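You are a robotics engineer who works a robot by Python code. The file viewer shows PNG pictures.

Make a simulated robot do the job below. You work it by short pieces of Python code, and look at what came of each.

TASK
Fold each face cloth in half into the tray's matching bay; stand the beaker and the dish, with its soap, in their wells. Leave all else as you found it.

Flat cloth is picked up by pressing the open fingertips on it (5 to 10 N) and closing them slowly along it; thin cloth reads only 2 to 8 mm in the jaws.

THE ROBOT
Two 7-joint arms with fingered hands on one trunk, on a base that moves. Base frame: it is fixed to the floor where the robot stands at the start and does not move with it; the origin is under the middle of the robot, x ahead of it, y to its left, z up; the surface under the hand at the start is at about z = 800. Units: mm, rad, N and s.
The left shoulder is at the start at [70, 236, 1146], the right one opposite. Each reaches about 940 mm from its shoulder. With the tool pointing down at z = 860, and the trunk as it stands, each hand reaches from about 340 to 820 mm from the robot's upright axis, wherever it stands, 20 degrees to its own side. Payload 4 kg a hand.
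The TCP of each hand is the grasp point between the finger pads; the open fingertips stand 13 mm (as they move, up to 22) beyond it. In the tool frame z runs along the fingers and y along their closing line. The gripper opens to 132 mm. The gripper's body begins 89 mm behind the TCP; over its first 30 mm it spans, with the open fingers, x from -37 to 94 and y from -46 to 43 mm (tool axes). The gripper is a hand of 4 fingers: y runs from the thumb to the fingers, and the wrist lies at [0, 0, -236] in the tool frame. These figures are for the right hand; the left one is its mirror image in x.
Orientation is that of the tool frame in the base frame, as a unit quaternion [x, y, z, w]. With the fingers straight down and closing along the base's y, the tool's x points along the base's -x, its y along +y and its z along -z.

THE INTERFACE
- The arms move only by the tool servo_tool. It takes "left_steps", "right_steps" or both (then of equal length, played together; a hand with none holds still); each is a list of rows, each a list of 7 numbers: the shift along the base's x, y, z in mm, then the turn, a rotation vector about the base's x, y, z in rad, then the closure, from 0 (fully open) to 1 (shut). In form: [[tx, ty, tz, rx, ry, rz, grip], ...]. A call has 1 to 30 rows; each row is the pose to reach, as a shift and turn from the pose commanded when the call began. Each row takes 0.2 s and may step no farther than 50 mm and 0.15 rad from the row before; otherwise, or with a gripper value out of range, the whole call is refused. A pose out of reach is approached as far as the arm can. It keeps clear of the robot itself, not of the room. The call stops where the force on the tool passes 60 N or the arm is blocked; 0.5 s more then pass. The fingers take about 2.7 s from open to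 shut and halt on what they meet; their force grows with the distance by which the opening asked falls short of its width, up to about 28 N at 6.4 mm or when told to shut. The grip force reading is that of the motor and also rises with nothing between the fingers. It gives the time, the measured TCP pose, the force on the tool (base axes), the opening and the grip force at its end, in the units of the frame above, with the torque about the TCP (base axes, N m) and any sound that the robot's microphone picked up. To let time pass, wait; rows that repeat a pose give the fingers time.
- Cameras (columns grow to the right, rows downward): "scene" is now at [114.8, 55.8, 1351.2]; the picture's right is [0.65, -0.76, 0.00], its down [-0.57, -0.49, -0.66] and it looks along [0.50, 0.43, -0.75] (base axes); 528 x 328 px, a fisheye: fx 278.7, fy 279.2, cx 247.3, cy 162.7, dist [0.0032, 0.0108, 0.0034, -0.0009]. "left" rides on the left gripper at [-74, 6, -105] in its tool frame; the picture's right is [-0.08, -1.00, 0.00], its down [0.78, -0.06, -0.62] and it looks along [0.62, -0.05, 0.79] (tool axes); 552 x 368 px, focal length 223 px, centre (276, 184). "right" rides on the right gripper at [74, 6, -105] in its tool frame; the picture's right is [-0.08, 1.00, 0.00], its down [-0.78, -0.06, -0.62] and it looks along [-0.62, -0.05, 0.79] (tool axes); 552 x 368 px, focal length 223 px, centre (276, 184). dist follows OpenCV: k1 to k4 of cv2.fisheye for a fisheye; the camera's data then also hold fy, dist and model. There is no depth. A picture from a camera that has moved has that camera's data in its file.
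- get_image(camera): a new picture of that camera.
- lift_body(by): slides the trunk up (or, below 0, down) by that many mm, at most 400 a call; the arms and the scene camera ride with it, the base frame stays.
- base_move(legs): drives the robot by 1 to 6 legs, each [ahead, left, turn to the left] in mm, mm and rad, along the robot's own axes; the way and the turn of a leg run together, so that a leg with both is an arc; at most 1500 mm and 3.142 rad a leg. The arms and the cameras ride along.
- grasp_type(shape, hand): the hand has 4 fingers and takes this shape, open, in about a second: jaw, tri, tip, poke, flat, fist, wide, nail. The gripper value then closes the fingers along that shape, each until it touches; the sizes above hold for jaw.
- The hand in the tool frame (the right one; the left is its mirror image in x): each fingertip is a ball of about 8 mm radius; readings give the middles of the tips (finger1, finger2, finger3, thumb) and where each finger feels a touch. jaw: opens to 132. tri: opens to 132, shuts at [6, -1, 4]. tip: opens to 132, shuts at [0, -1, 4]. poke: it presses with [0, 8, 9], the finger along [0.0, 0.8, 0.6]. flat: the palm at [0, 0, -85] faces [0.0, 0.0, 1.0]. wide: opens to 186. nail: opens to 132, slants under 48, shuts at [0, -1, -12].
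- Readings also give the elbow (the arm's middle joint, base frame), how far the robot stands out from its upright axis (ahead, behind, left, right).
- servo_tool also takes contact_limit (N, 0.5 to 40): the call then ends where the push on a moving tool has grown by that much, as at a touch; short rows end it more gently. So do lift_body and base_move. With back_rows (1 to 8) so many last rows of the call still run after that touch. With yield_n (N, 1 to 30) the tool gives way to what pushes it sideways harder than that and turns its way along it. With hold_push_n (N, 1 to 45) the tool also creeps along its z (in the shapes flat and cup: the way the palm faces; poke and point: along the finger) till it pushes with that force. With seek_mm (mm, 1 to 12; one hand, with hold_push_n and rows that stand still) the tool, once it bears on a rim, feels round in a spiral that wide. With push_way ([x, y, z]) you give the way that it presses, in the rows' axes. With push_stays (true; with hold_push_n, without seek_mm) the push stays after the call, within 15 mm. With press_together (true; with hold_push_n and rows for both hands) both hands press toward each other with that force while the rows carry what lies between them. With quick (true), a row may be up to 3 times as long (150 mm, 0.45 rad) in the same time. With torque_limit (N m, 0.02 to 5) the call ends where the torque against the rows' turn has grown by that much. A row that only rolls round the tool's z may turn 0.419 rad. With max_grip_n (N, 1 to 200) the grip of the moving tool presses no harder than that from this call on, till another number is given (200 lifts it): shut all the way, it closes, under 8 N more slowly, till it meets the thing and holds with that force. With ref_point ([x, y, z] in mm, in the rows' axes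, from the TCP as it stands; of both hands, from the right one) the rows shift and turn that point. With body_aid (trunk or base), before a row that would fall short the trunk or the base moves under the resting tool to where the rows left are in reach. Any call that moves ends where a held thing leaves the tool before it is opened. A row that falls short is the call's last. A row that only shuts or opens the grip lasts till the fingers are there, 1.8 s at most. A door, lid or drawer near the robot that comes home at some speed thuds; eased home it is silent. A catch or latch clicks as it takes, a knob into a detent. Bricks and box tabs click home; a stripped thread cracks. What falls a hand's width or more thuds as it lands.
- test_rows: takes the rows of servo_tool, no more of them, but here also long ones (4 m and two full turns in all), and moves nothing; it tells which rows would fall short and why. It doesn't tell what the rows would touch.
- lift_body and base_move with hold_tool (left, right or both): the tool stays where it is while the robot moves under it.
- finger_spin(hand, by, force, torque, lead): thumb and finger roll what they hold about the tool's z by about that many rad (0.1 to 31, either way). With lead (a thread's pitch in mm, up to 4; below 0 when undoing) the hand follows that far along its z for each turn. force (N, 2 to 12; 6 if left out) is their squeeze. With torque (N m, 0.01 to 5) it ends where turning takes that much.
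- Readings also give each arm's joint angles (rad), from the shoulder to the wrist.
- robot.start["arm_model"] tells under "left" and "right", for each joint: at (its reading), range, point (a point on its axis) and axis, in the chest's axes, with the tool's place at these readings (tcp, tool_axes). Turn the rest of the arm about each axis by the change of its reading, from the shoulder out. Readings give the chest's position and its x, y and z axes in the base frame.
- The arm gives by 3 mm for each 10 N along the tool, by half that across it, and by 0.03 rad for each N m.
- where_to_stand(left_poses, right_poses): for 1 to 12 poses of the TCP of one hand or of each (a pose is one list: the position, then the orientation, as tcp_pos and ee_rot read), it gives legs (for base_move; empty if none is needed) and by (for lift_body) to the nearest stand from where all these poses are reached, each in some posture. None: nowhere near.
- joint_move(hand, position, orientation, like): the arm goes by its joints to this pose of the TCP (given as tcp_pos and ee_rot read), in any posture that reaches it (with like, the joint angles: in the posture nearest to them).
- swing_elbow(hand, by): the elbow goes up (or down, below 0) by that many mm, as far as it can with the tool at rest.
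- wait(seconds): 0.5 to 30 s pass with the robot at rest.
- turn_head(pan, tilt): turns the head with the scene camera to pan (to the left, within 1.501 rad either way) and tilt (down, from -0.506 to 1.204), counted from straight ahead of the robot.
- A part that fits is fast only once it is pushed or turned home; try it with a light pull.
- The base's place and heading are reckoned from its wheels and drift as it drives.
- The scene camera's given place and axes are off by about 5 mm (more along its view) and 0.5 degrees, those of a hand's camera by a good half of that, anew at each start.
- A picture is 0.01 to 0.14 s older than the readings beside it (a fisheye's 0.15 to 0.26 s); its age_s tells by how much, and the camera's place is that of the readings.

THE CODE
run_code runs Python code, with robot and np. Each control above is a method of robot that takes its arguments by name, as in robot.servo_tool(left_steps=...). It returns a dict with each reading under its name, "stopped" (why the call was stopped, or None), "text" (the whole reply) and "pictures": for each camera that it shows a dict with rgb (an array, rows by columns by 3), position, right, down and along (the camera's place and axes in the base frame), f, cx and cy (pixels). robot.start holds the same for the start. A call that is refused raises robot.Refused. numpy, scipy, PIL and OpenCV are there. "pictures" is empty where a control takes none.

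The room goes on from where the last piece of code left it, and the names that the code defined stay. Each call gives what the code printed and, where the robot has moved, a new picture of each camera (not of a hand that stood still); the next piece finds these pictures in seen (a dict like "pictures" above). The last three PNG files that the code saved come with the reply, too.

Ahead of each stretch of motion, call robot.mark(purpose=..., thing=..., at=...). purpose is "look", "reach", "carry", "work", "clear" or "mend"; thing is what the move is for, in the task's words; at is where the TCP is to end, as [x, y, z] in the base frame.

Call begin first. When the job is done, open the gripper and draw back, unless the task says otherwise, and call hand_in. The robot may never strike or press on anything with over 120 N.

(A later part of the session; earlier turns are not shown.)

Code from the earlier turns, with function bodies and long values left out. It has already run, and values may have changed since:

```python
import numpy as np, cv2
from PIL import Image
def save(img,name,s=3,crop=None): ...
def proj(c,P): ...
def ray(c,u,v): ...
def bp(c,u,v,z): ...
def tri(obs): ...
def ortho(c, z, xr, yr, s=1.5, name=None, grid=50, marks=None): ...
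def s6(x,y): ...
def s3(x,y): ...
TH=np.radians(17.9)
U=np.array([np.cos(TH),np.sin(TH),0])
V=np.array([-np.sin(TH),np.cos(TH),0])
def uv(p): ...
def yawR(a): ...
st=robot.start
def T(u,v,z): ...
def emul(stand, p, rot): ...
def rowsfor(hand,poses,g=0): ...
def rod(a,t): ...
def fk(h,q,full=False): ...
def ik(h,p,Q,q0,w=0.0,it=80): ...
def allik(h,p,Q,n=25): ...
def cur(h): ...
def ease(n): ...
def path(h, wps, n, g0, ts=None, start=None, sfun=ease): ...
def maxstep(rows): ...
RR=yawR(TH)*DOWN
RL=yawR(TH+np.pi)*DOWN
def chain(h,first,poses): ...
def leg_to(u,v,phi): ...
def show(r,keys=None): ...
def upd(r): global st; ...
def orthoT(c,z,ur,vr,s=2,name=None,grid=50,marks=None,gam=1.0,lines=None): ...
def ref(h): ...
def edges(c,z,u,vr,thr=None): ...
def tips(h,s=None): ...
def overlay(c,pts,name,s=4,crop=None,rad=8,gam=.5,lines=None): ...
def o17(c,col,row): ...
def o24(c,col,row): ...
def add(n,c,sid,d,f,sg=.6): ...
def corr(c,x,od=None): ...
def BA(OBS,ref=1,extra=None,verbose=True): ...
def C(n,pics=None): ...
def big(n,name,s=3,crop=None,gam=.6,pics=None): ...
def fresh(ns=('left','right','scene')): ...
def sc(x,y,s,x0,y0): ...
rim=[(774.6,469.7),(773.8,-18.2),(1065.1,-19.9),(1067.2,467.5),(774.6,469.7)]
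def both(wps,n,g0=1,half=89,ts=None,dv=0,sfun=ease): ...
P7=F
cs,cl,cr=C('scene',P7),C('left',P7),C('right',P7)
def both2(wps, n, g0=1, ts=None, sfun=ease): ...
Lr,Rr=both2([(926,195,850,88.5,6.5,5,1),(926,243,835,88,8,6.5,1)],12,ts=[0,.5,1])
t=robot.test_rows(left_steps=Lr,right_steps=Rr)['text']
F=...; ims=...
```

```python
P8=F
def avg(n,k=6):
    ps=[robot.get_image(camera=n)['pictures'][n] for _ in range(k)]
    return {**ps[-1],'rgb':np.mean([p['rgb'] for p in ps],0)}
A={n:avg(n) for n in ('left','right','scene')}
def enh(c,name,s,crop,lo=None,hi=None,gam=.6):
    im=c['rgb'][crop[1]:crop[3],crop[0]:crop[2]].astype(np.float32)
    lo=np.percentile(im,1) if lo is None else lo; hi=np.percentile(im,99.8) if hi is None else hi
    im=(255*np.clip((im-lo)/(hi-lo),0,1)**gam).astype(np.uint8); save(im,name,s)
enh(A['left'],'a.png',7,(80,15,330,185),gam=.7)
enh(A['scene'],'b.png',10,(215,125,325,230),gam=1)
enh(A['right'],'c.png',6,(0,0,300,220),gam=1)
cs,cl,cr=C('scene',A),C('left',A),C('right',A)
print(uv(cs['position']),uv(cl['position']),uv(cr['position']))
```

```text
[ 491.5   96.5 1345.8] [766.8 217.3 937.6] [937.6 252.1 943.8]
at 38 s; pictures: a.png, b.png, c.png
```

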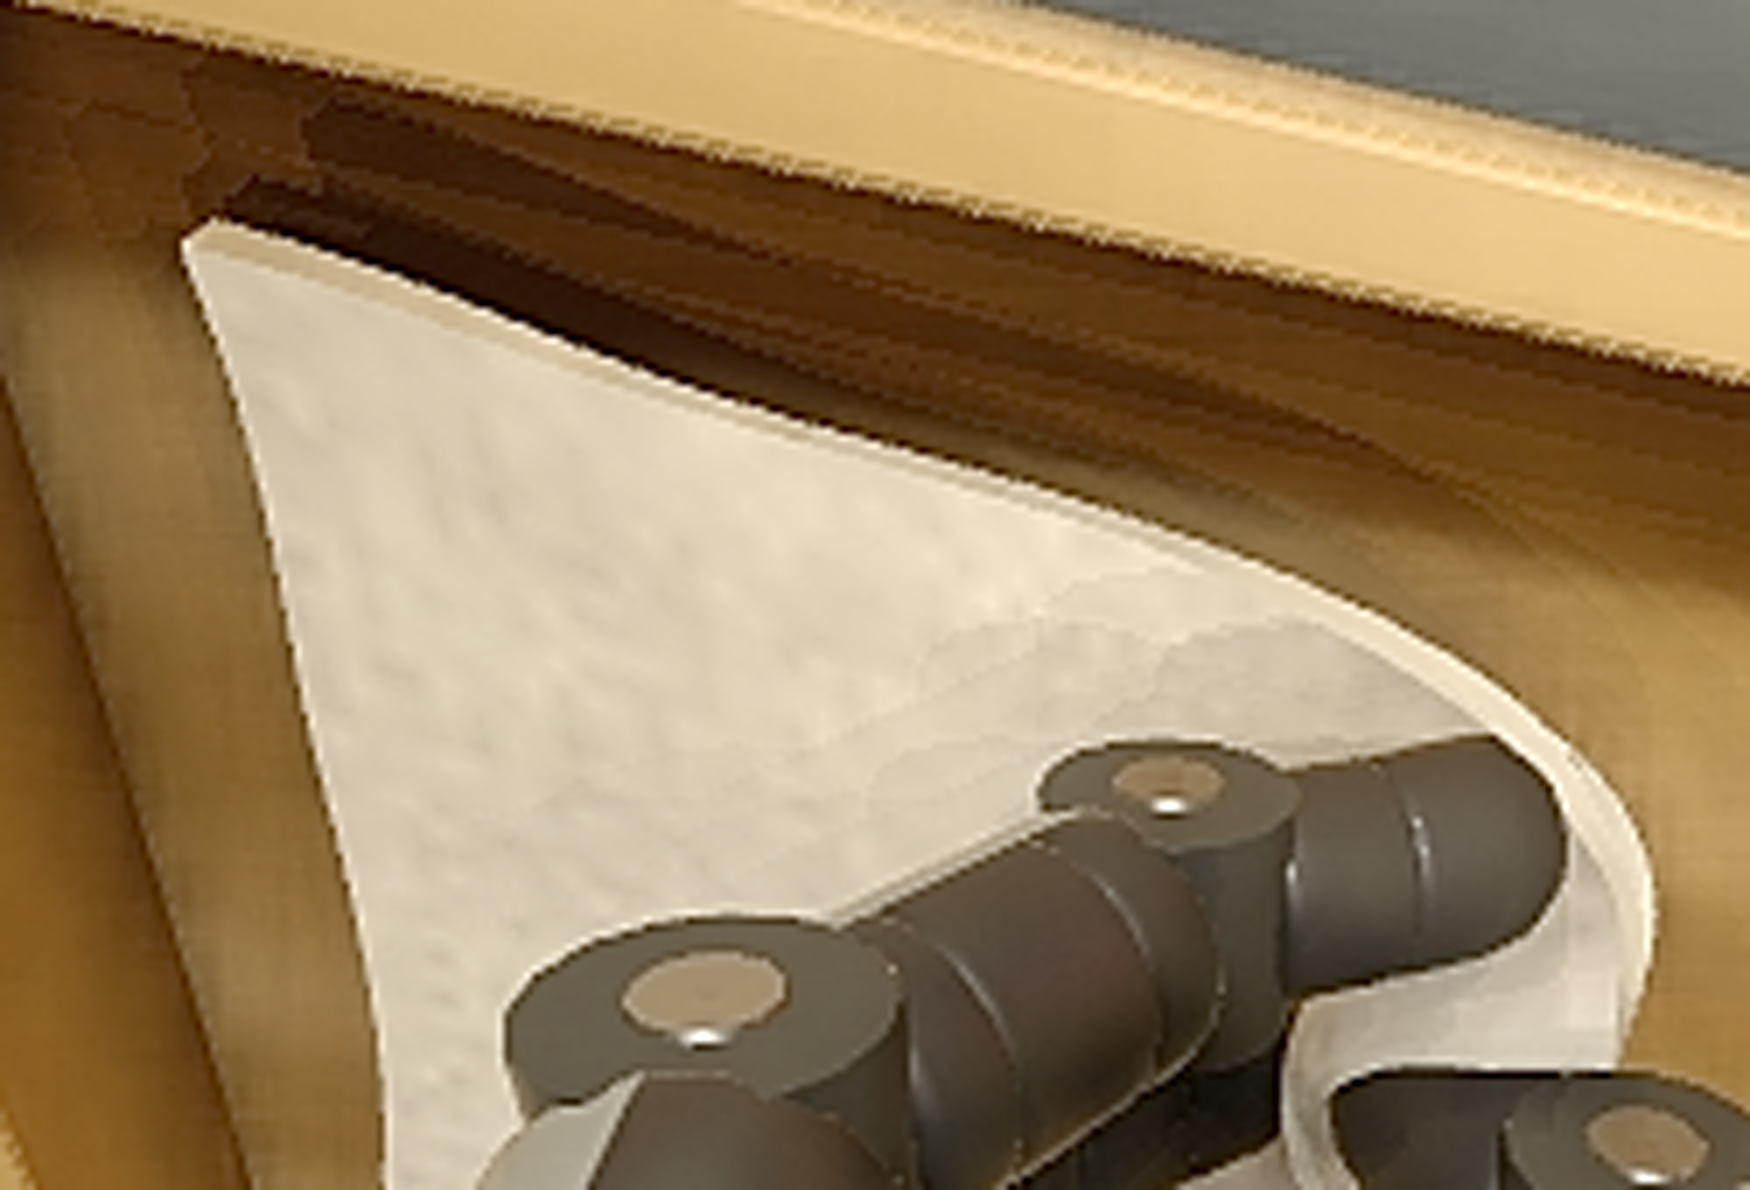

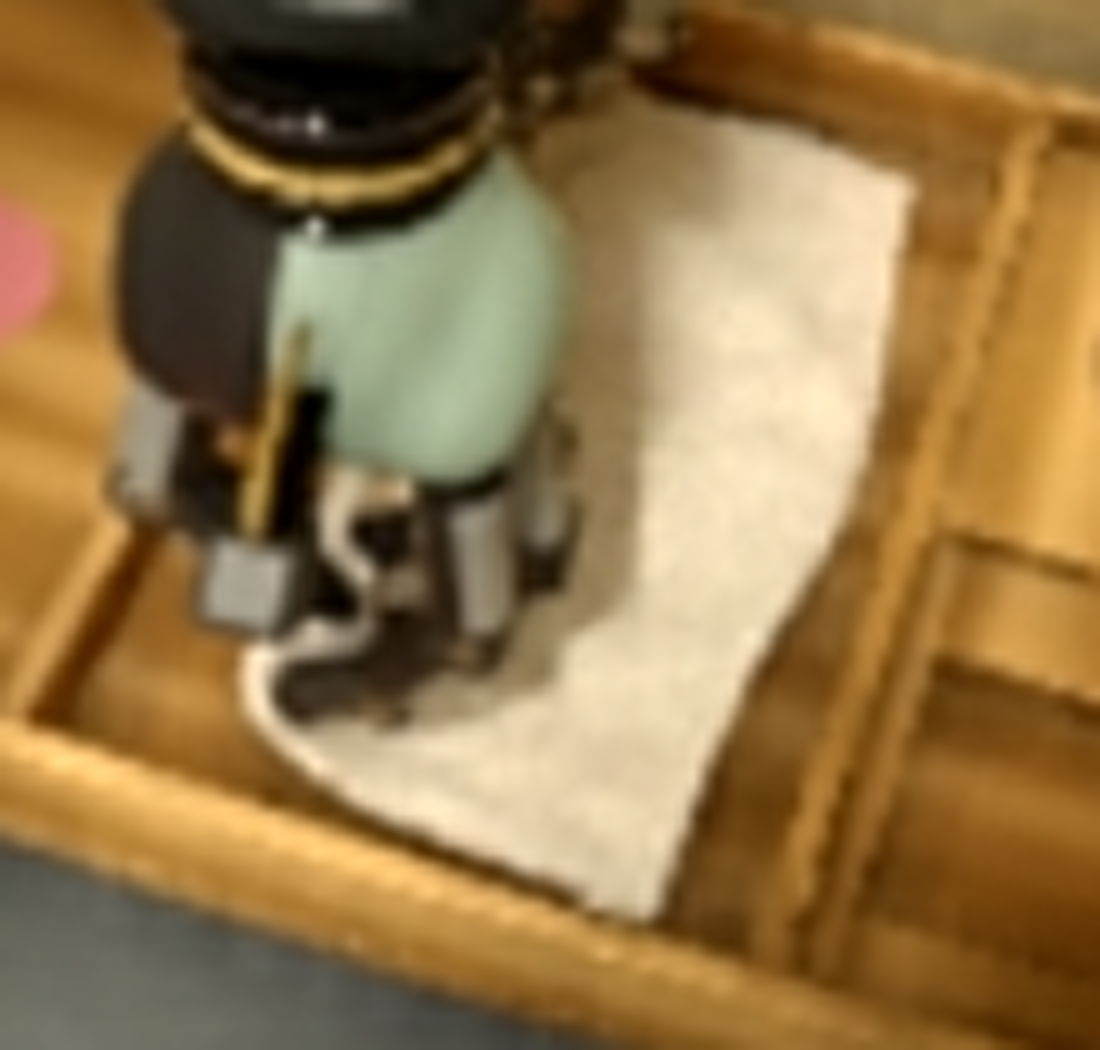

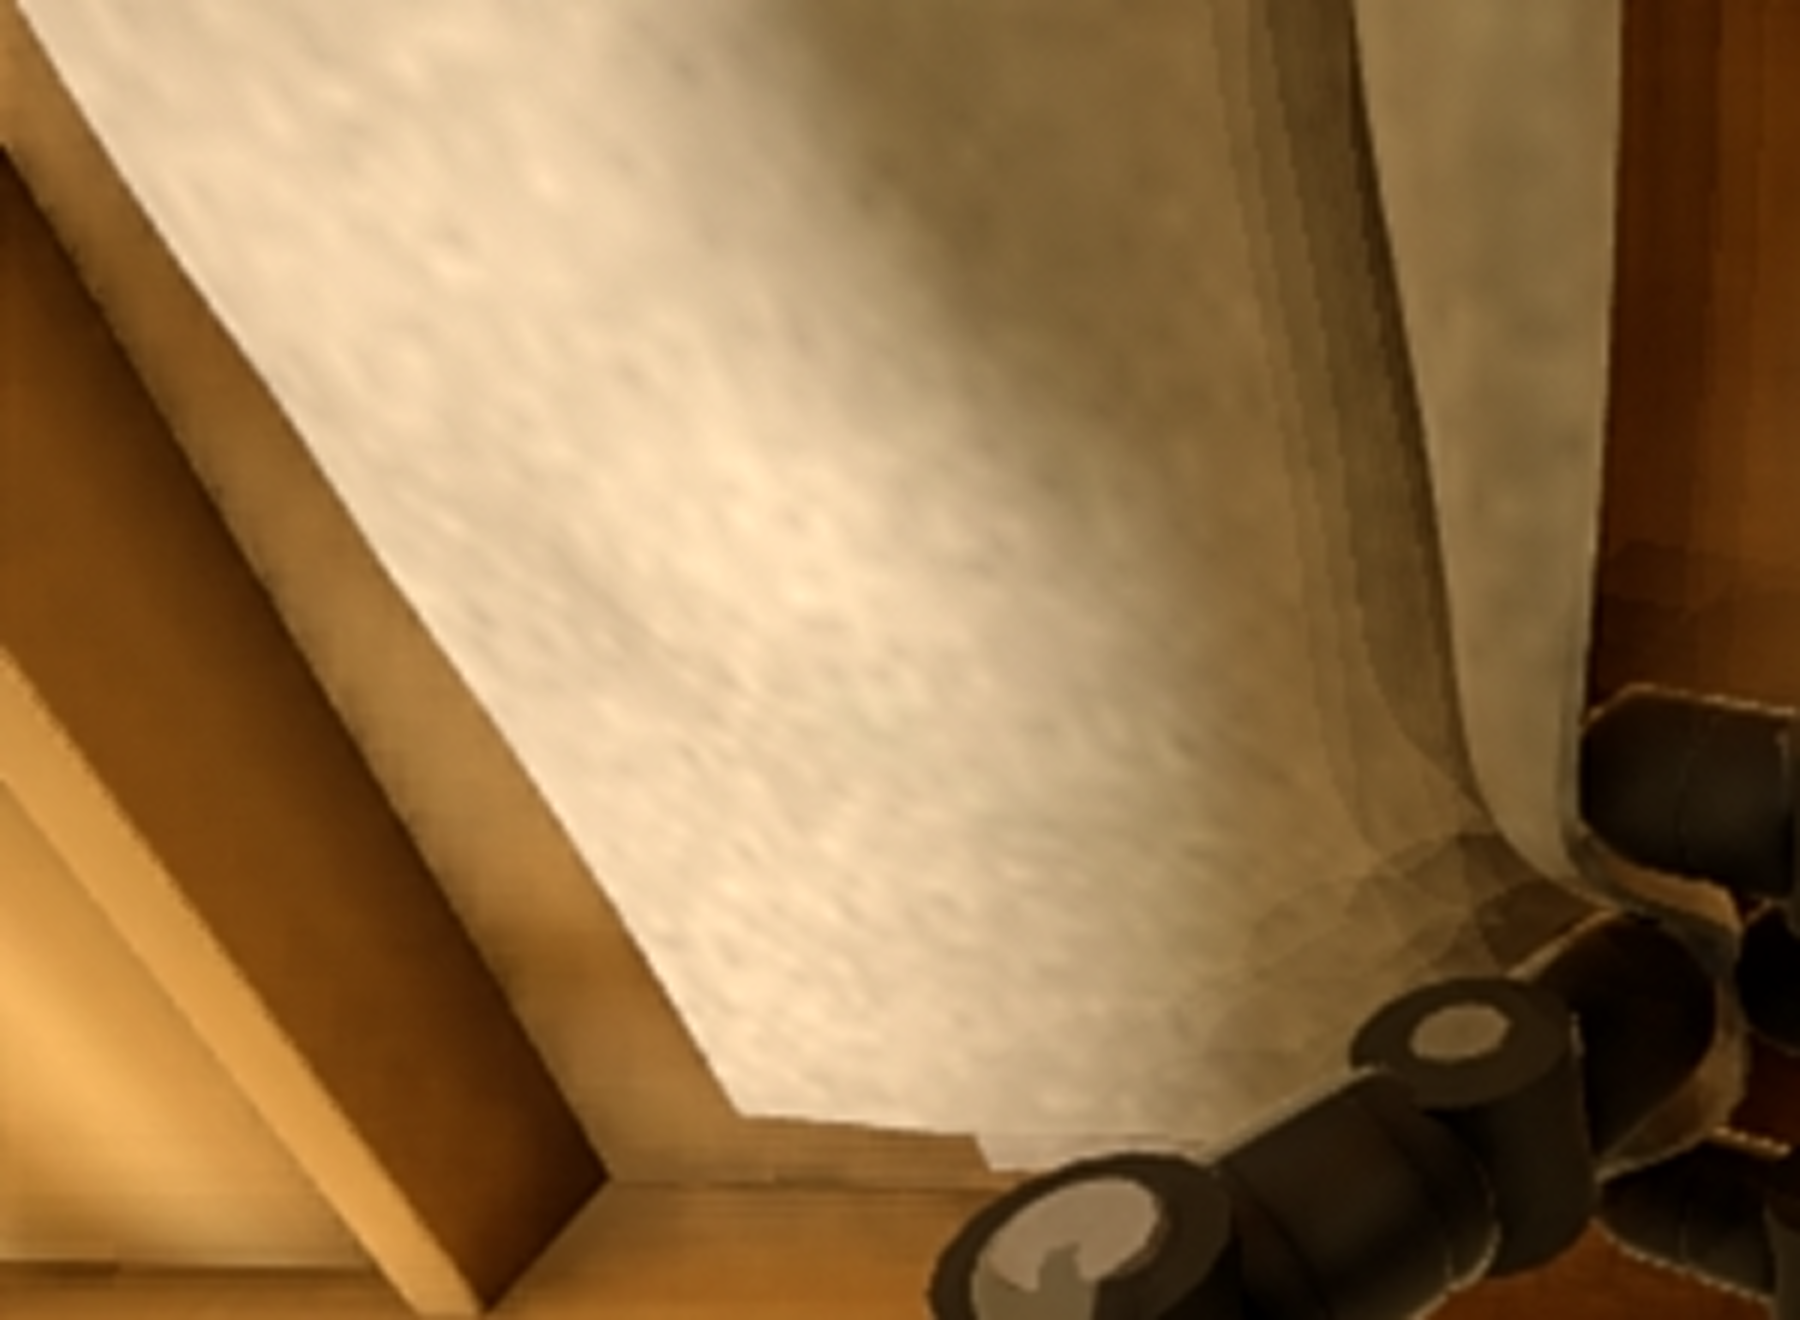

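```python
robot.mark(purpose='mend',thing='white face cloth',at=list(map(float,T(1012,235,950))))
Lr,Rr=both2([(926,238,885,87,4,3,1),(925,232,950,87,0,0,1)],10,ts=[0,.45,1])
t=robot.test_rows(left_steps=Lr,right_steps=Rr)['text']; print(t)
if 'fall short' not in t:
    r=upd(robot.servo_tool(left_steps=Lr,right_steps=Rr,max_grip_n=12)); print(ref('left'),ref('right')); show(r,['force','width','sound','tips'])
    F=fresh(); big('left','a.png',pics=F); big('right','b.png',pics=F); big('scene','c.png',6,(170,50,400,260),pics=F)
```

```text
every row is in reach
left fingertips at the last pose, as now bent (base frame): [[704.0, 473.0, 950.0], [731.0, 464.0, 945.0], [749.0, 484.0, 948.0], [725.0, 482.0, 949.0]]
right fingertips at the last pose, as now bent (base frame): [[869.0, 526.0, 948.0], [887.0, 545.0, 945.0], [914.0, 536.0, 950.0], [893.0, 527.0, 950.0]]
[837.3 231.2 948.7] [1013.5  231.2  950.4]
stopped: None t 40.9
  left_contact_force [1.9, -0.1, -1.3]
  left_grip_width 0.2
  left_grasp_force 11.9
  left_fingertips [[-23.8, 1.0, 1.9], [-0.4, 14.2, 6.2], [22.7, 4.2, 4.0], [-1.0, -5.7, 2.1]]
  right_contact_force [-2.2, -0.2, 0.8]
  right_grip_width 0.8
  right_grasp_force 12.3
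  right_fingertips [[23.3, 2.3, 3.4], [0.4, 14.9, 6.5], [-24.1, 0.9, 2.4], [-0.2, -4.7, 1.1]]
at 41 s; pictures: scene, right, left, a.png, b.png, c.png
```

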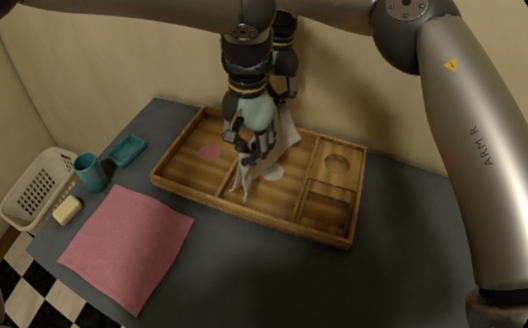

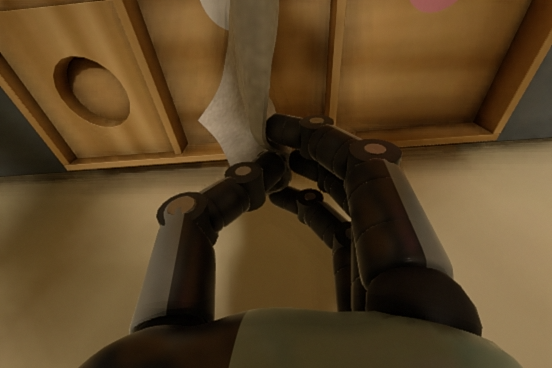

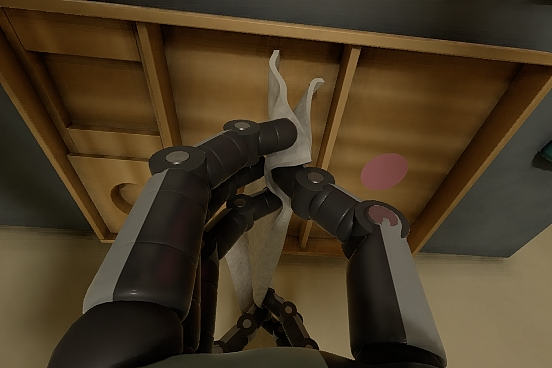

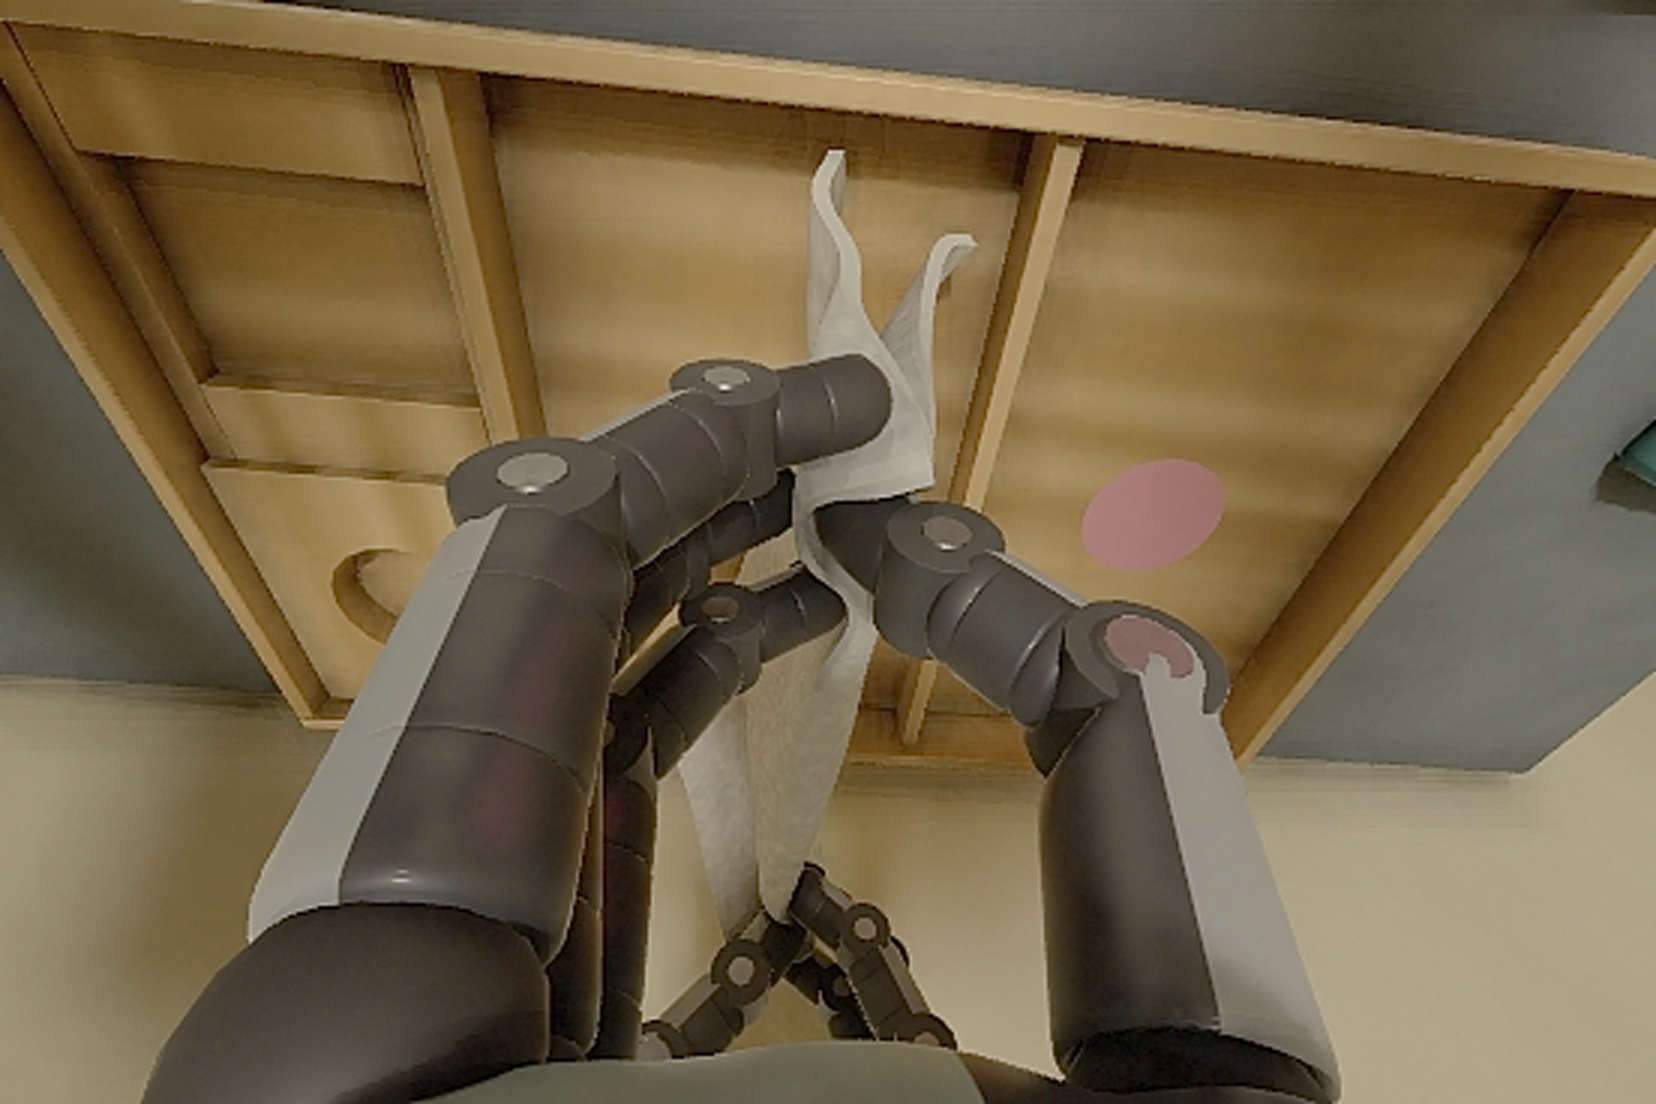

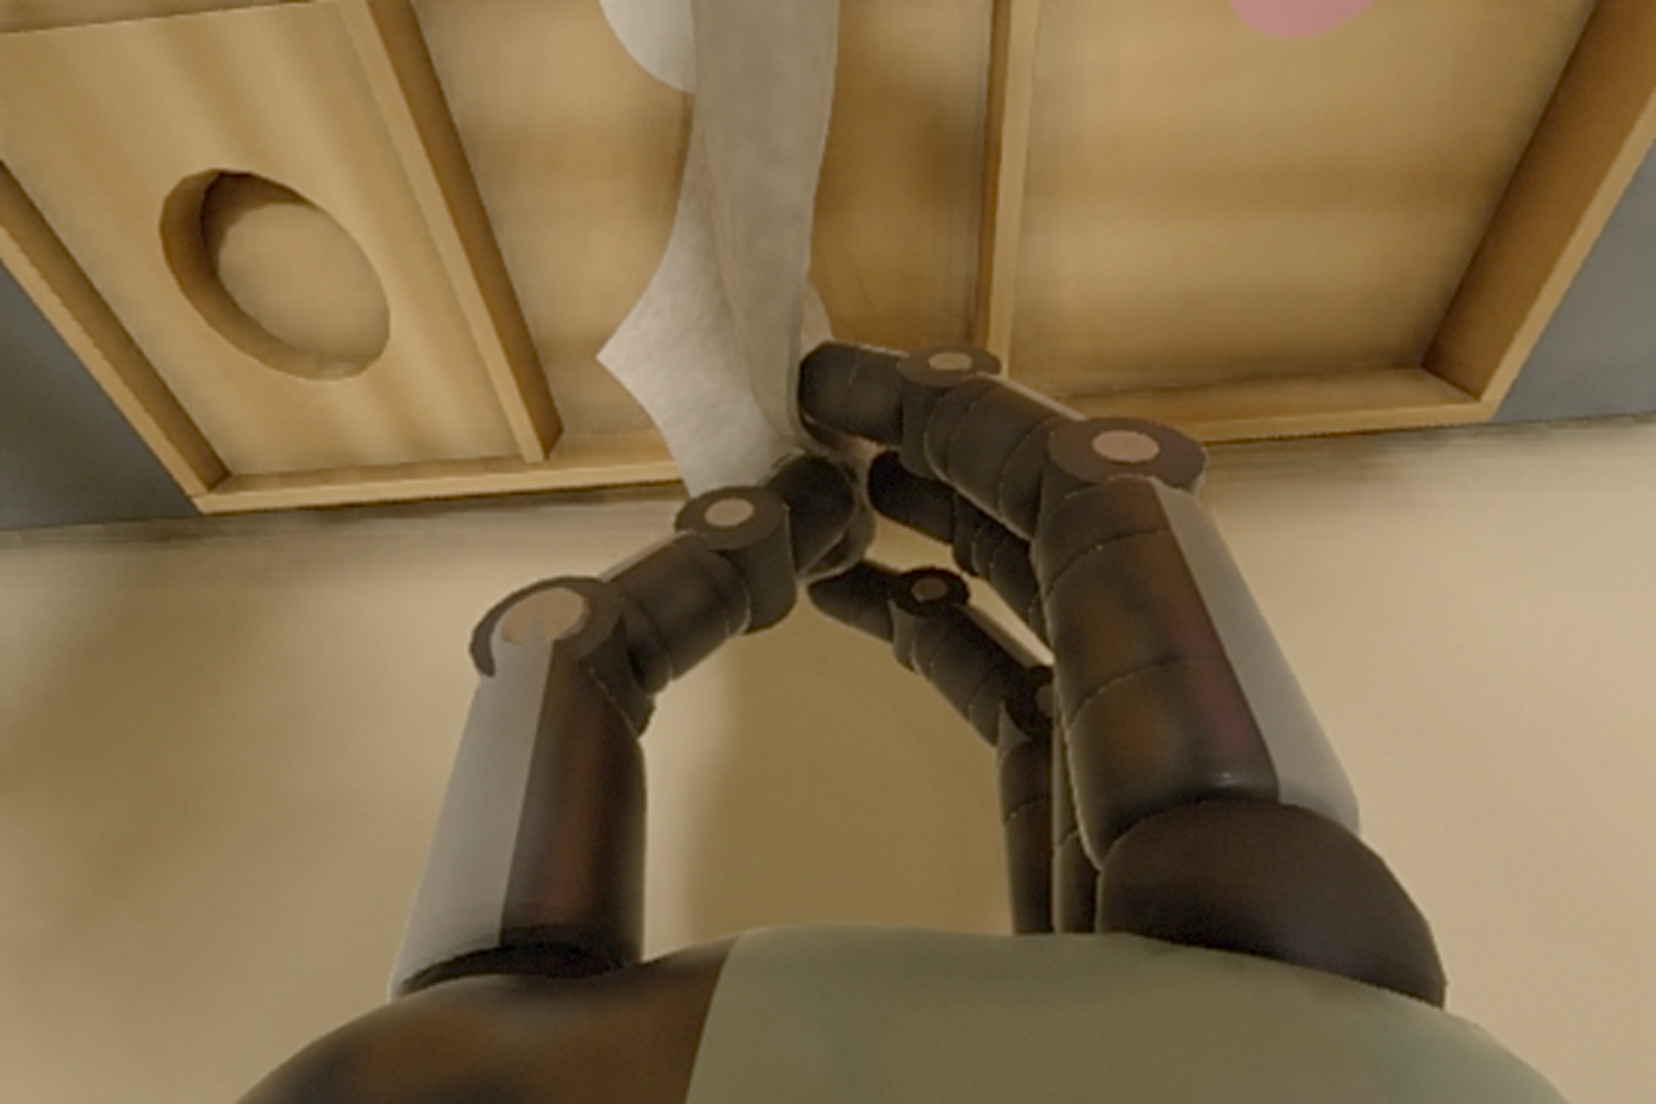

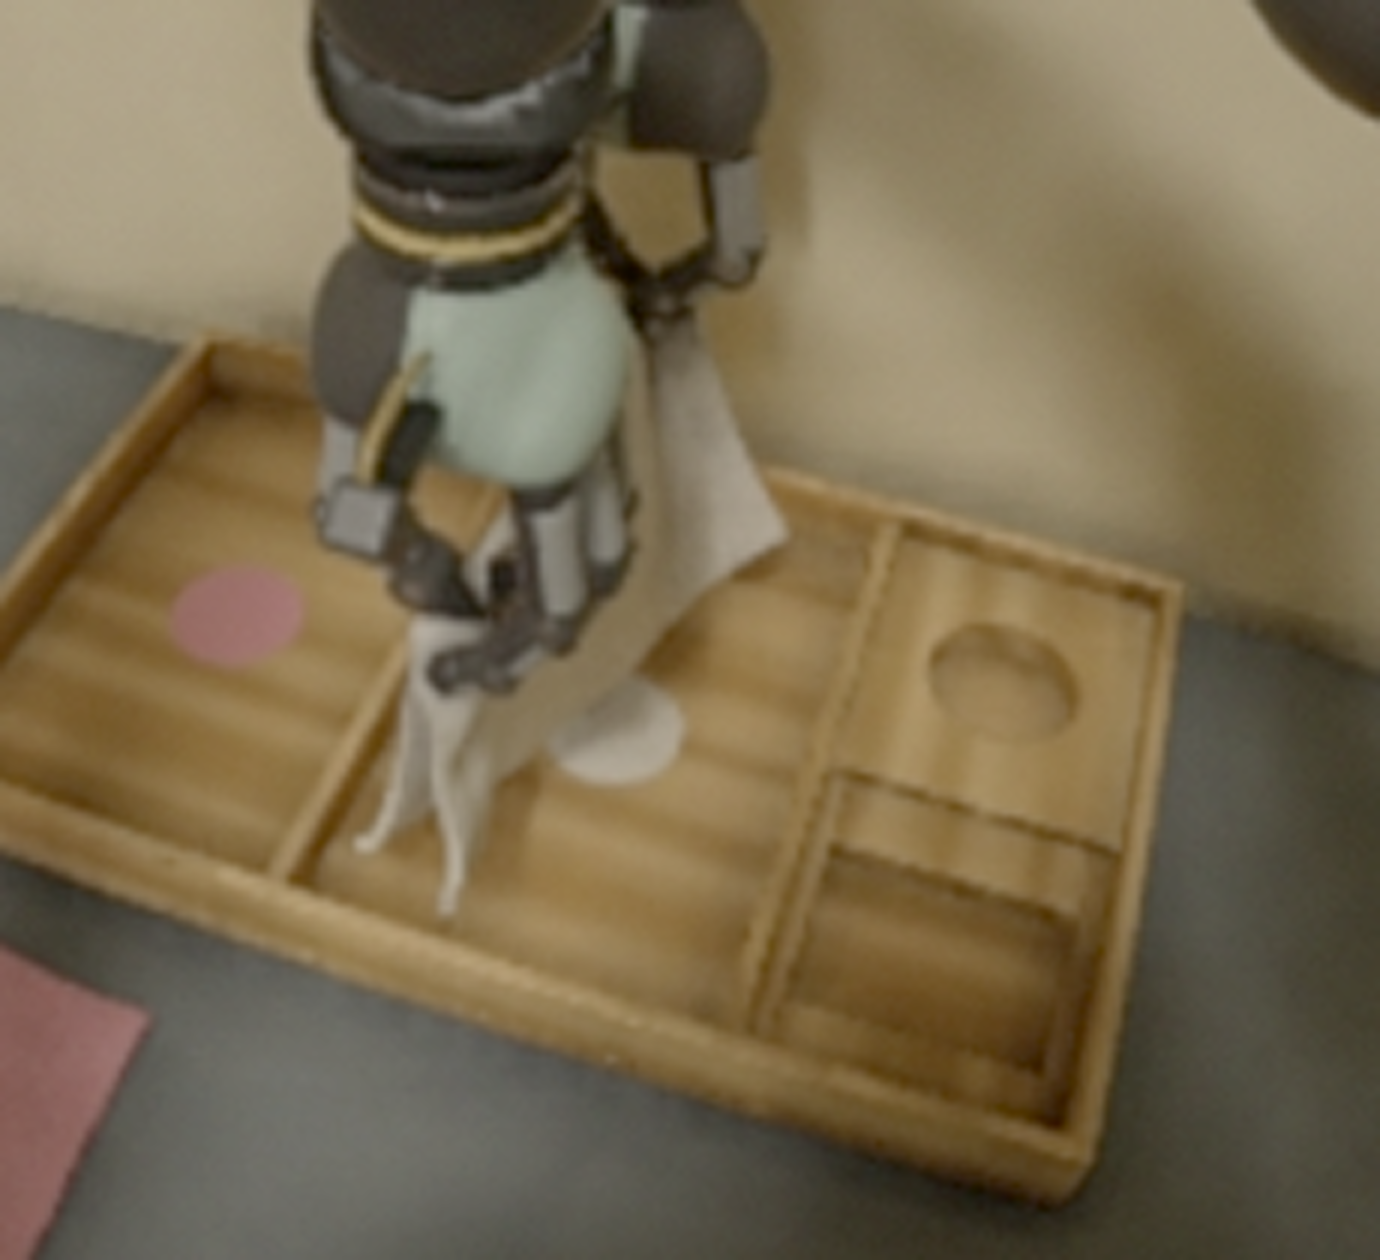

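```python
x,y,h=st['robot x, y, heading']; here=uv(np.array([x,y,0])); print(here,np.degrees(h-TH))
st3=(here[0]+4,here[1]+103,h-TH)
def emu2(stand,wps):
    L=[];Rr=[]
    for a,b,c,hf,an,yl,yr in wps:
        d=hf*(np.cos(np.radians(an))*U+np.sin(np.radians(an))*V)
        L.append(emul(stand,T(a,b,c)-d,yawR(np.radians(yl))*RL)); Rr.append(emul(stand,T(a,b,c)+d,yawR(np.radians(yr))*RR))
    return rowsfor('left',L,1),rowsfor('right',Rr,1)
Lr,Rr=emu2(st3,[(928,334,945,87,0,0,25),(926,300,912,87,0,0,25),(922,256,876,87,0,0,25),(921,163,835,87,0,0,10),(921,160,900,87,0,0,10)])
t=robot.test_rows(left_steps=Lr,right_steps=Rr)['text']; print(t)
if 'fall short' not in t:
    robot.mark(purpose='mend',thing='white face cloth',at=list(map(float,T(1008,163,835))))
    r=upd(robot.base_move(legs=[leg_to(*st3)])); print(ref('left'),ref('right')); show(r,['force','width','sound','robot','chest'])
    F=fresh()
    orthoT(C('right',F),840.5,(740,1100),(-50,500),2,'a.png',gam=.6,lines=[rim])
    orthoT(C('left',F),840.5,(740,1100),(-50,500),2,'b.png',gam=.6,lines=[rim])
```

```text
[356.8  43.7   0. ] 21.347608966461394
every row is in reach
left fingertips at the last pose, as now bent (base frame): [[751.0, 302.0, 899.0], [777.0, 296.0, 895.0], [796.0, 314.0, 897.0], [771.0, 315.0, 899.0]]
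right fingertips at the last pose, as now bent (base frame): [[915.0, 354.0, 897.0], [929.0, 376.0, 894.0], [956.0, 374.0, 897.0], [938.0, 359.0, 899.0]]
[842.5 333.8 947.7] [1016.5  334.6  950. ]
stopped: None t 43.6
  left_contact_force [0.4, 0.2, -0.3]
  left_grip_width 0.2
  left_grasp_force 12.1
  right_contact_force [-0.8, 0.2, 0.4]
  right_grip_width 0.6
  right_grasp_force 12.1
  robot x, y, heading [301.2, 248.4, 0.686]
  chest position [304.4, 254.3, 1146.5]
at 44 s; pictures: scene, right, left, a.png, b.png
```

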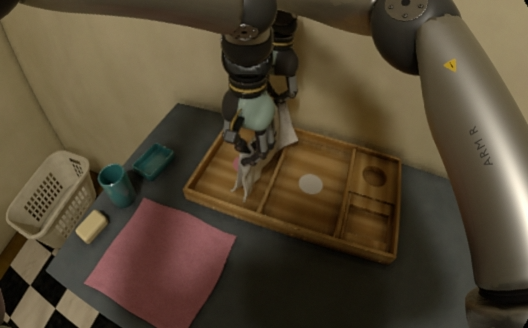

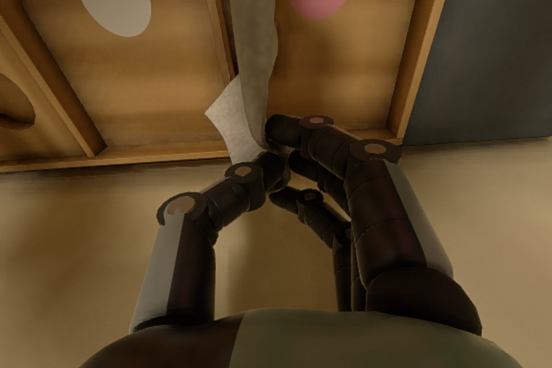

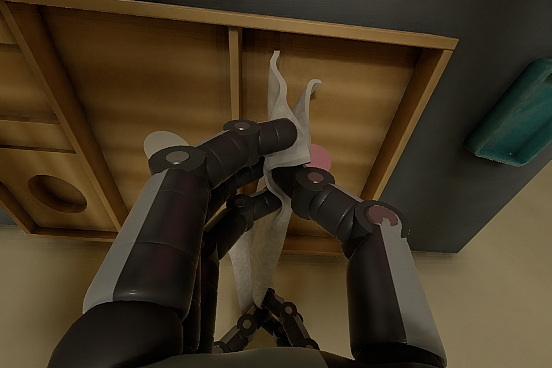

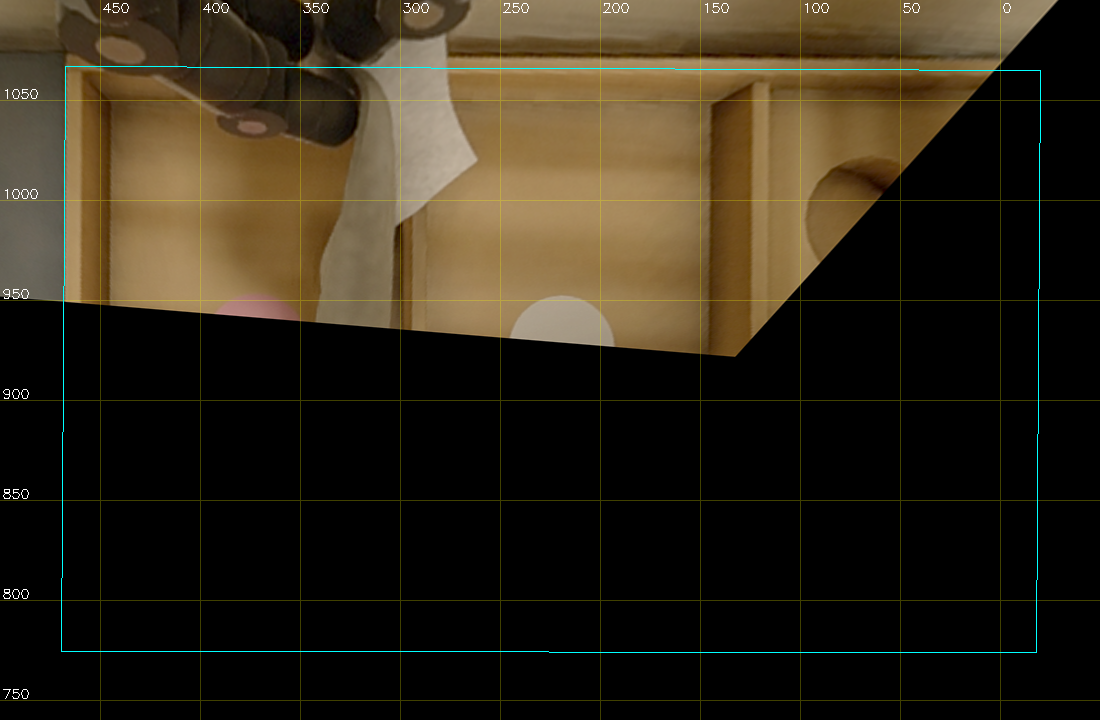

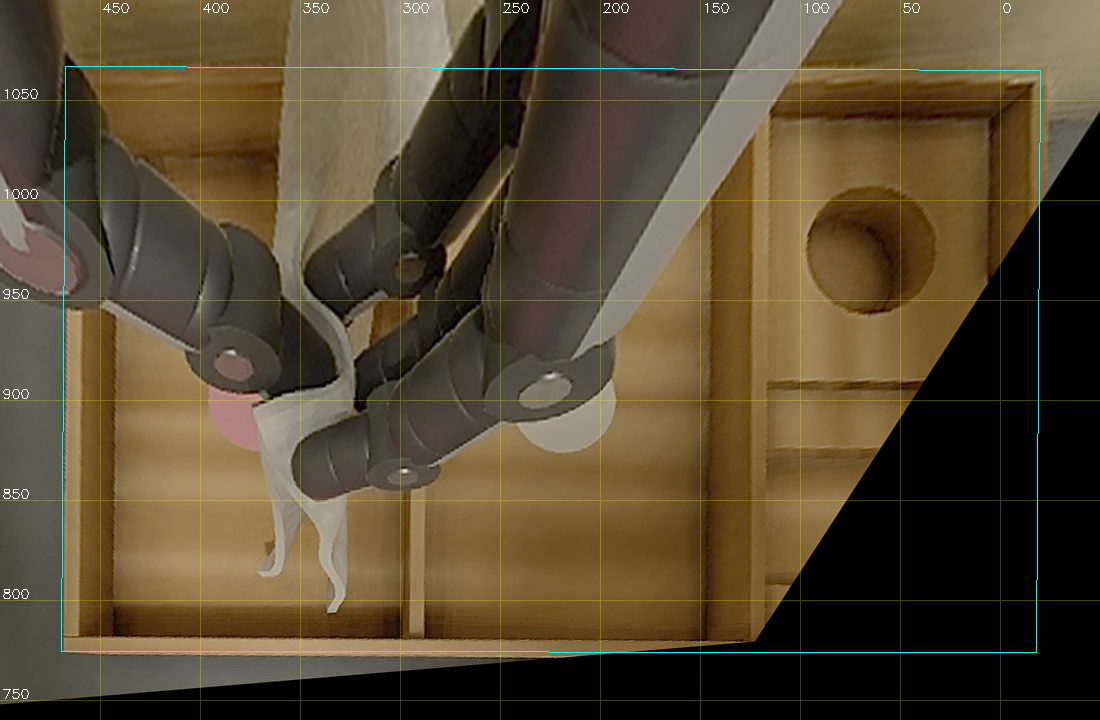

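```python
def both3(wps,n,g0=1,ts=None,sfun=ease):
    # wps: (u,v,z,half,line angle,left yaw,right yaw,grip)
    L=[];Rr=[]
    for a,b,c,hf,an,yl,yr,g in wps:
        d=hf*(np.cos(np.radians(an))*U+np.sin(np.radians(an))*V)
        L.append((T(a,b,c)-d,yawR(np.radians(yl))*RL,g)); Rr.append((T(a,b,c)+d,yawR(np.radians(yr))*RR,g))
    return path('left',L,n,g0,ts=ts,sfun=sfun),path('right',Rr,n,g0,ts=ts,sfun=sfun)
def go2(Lr,Rr,**k):
    t=robot.test_rows(left_steps=Lr,right_steps=Rr)['text']
    if 'fall short' in t: print(t); return None
    r=upd(robot.servo_tool(left_steps=Lr,right_steps=Rr,**k)); print(ref('left'),ref('right')); show(r,['force','width','sound']); return r
r=go2(*both3([(926,348,934,86,0,0,27,1)],6))
F=fresh(); big('left','a.png',pics=F); big('right','b.png',pics=F); big('scene','c.png',6,(170,50,400,260),pics=F)
```

```text
[840.8 347.1 935. ] [1011.1  347.6  934.9]
stopped: None t 46.6
  left_contact_force [2.6, 0.3, -0.5]
  left_grip_width 0.2
  left_grasp_force 12.2
  right_contact_force [-2.4, -0.8, -0.2]
  right_grip_width 0.8
  right_grasp_force 11.7
at 47 s; pictures: scene, right, left, a.png, b.png, c.png
```

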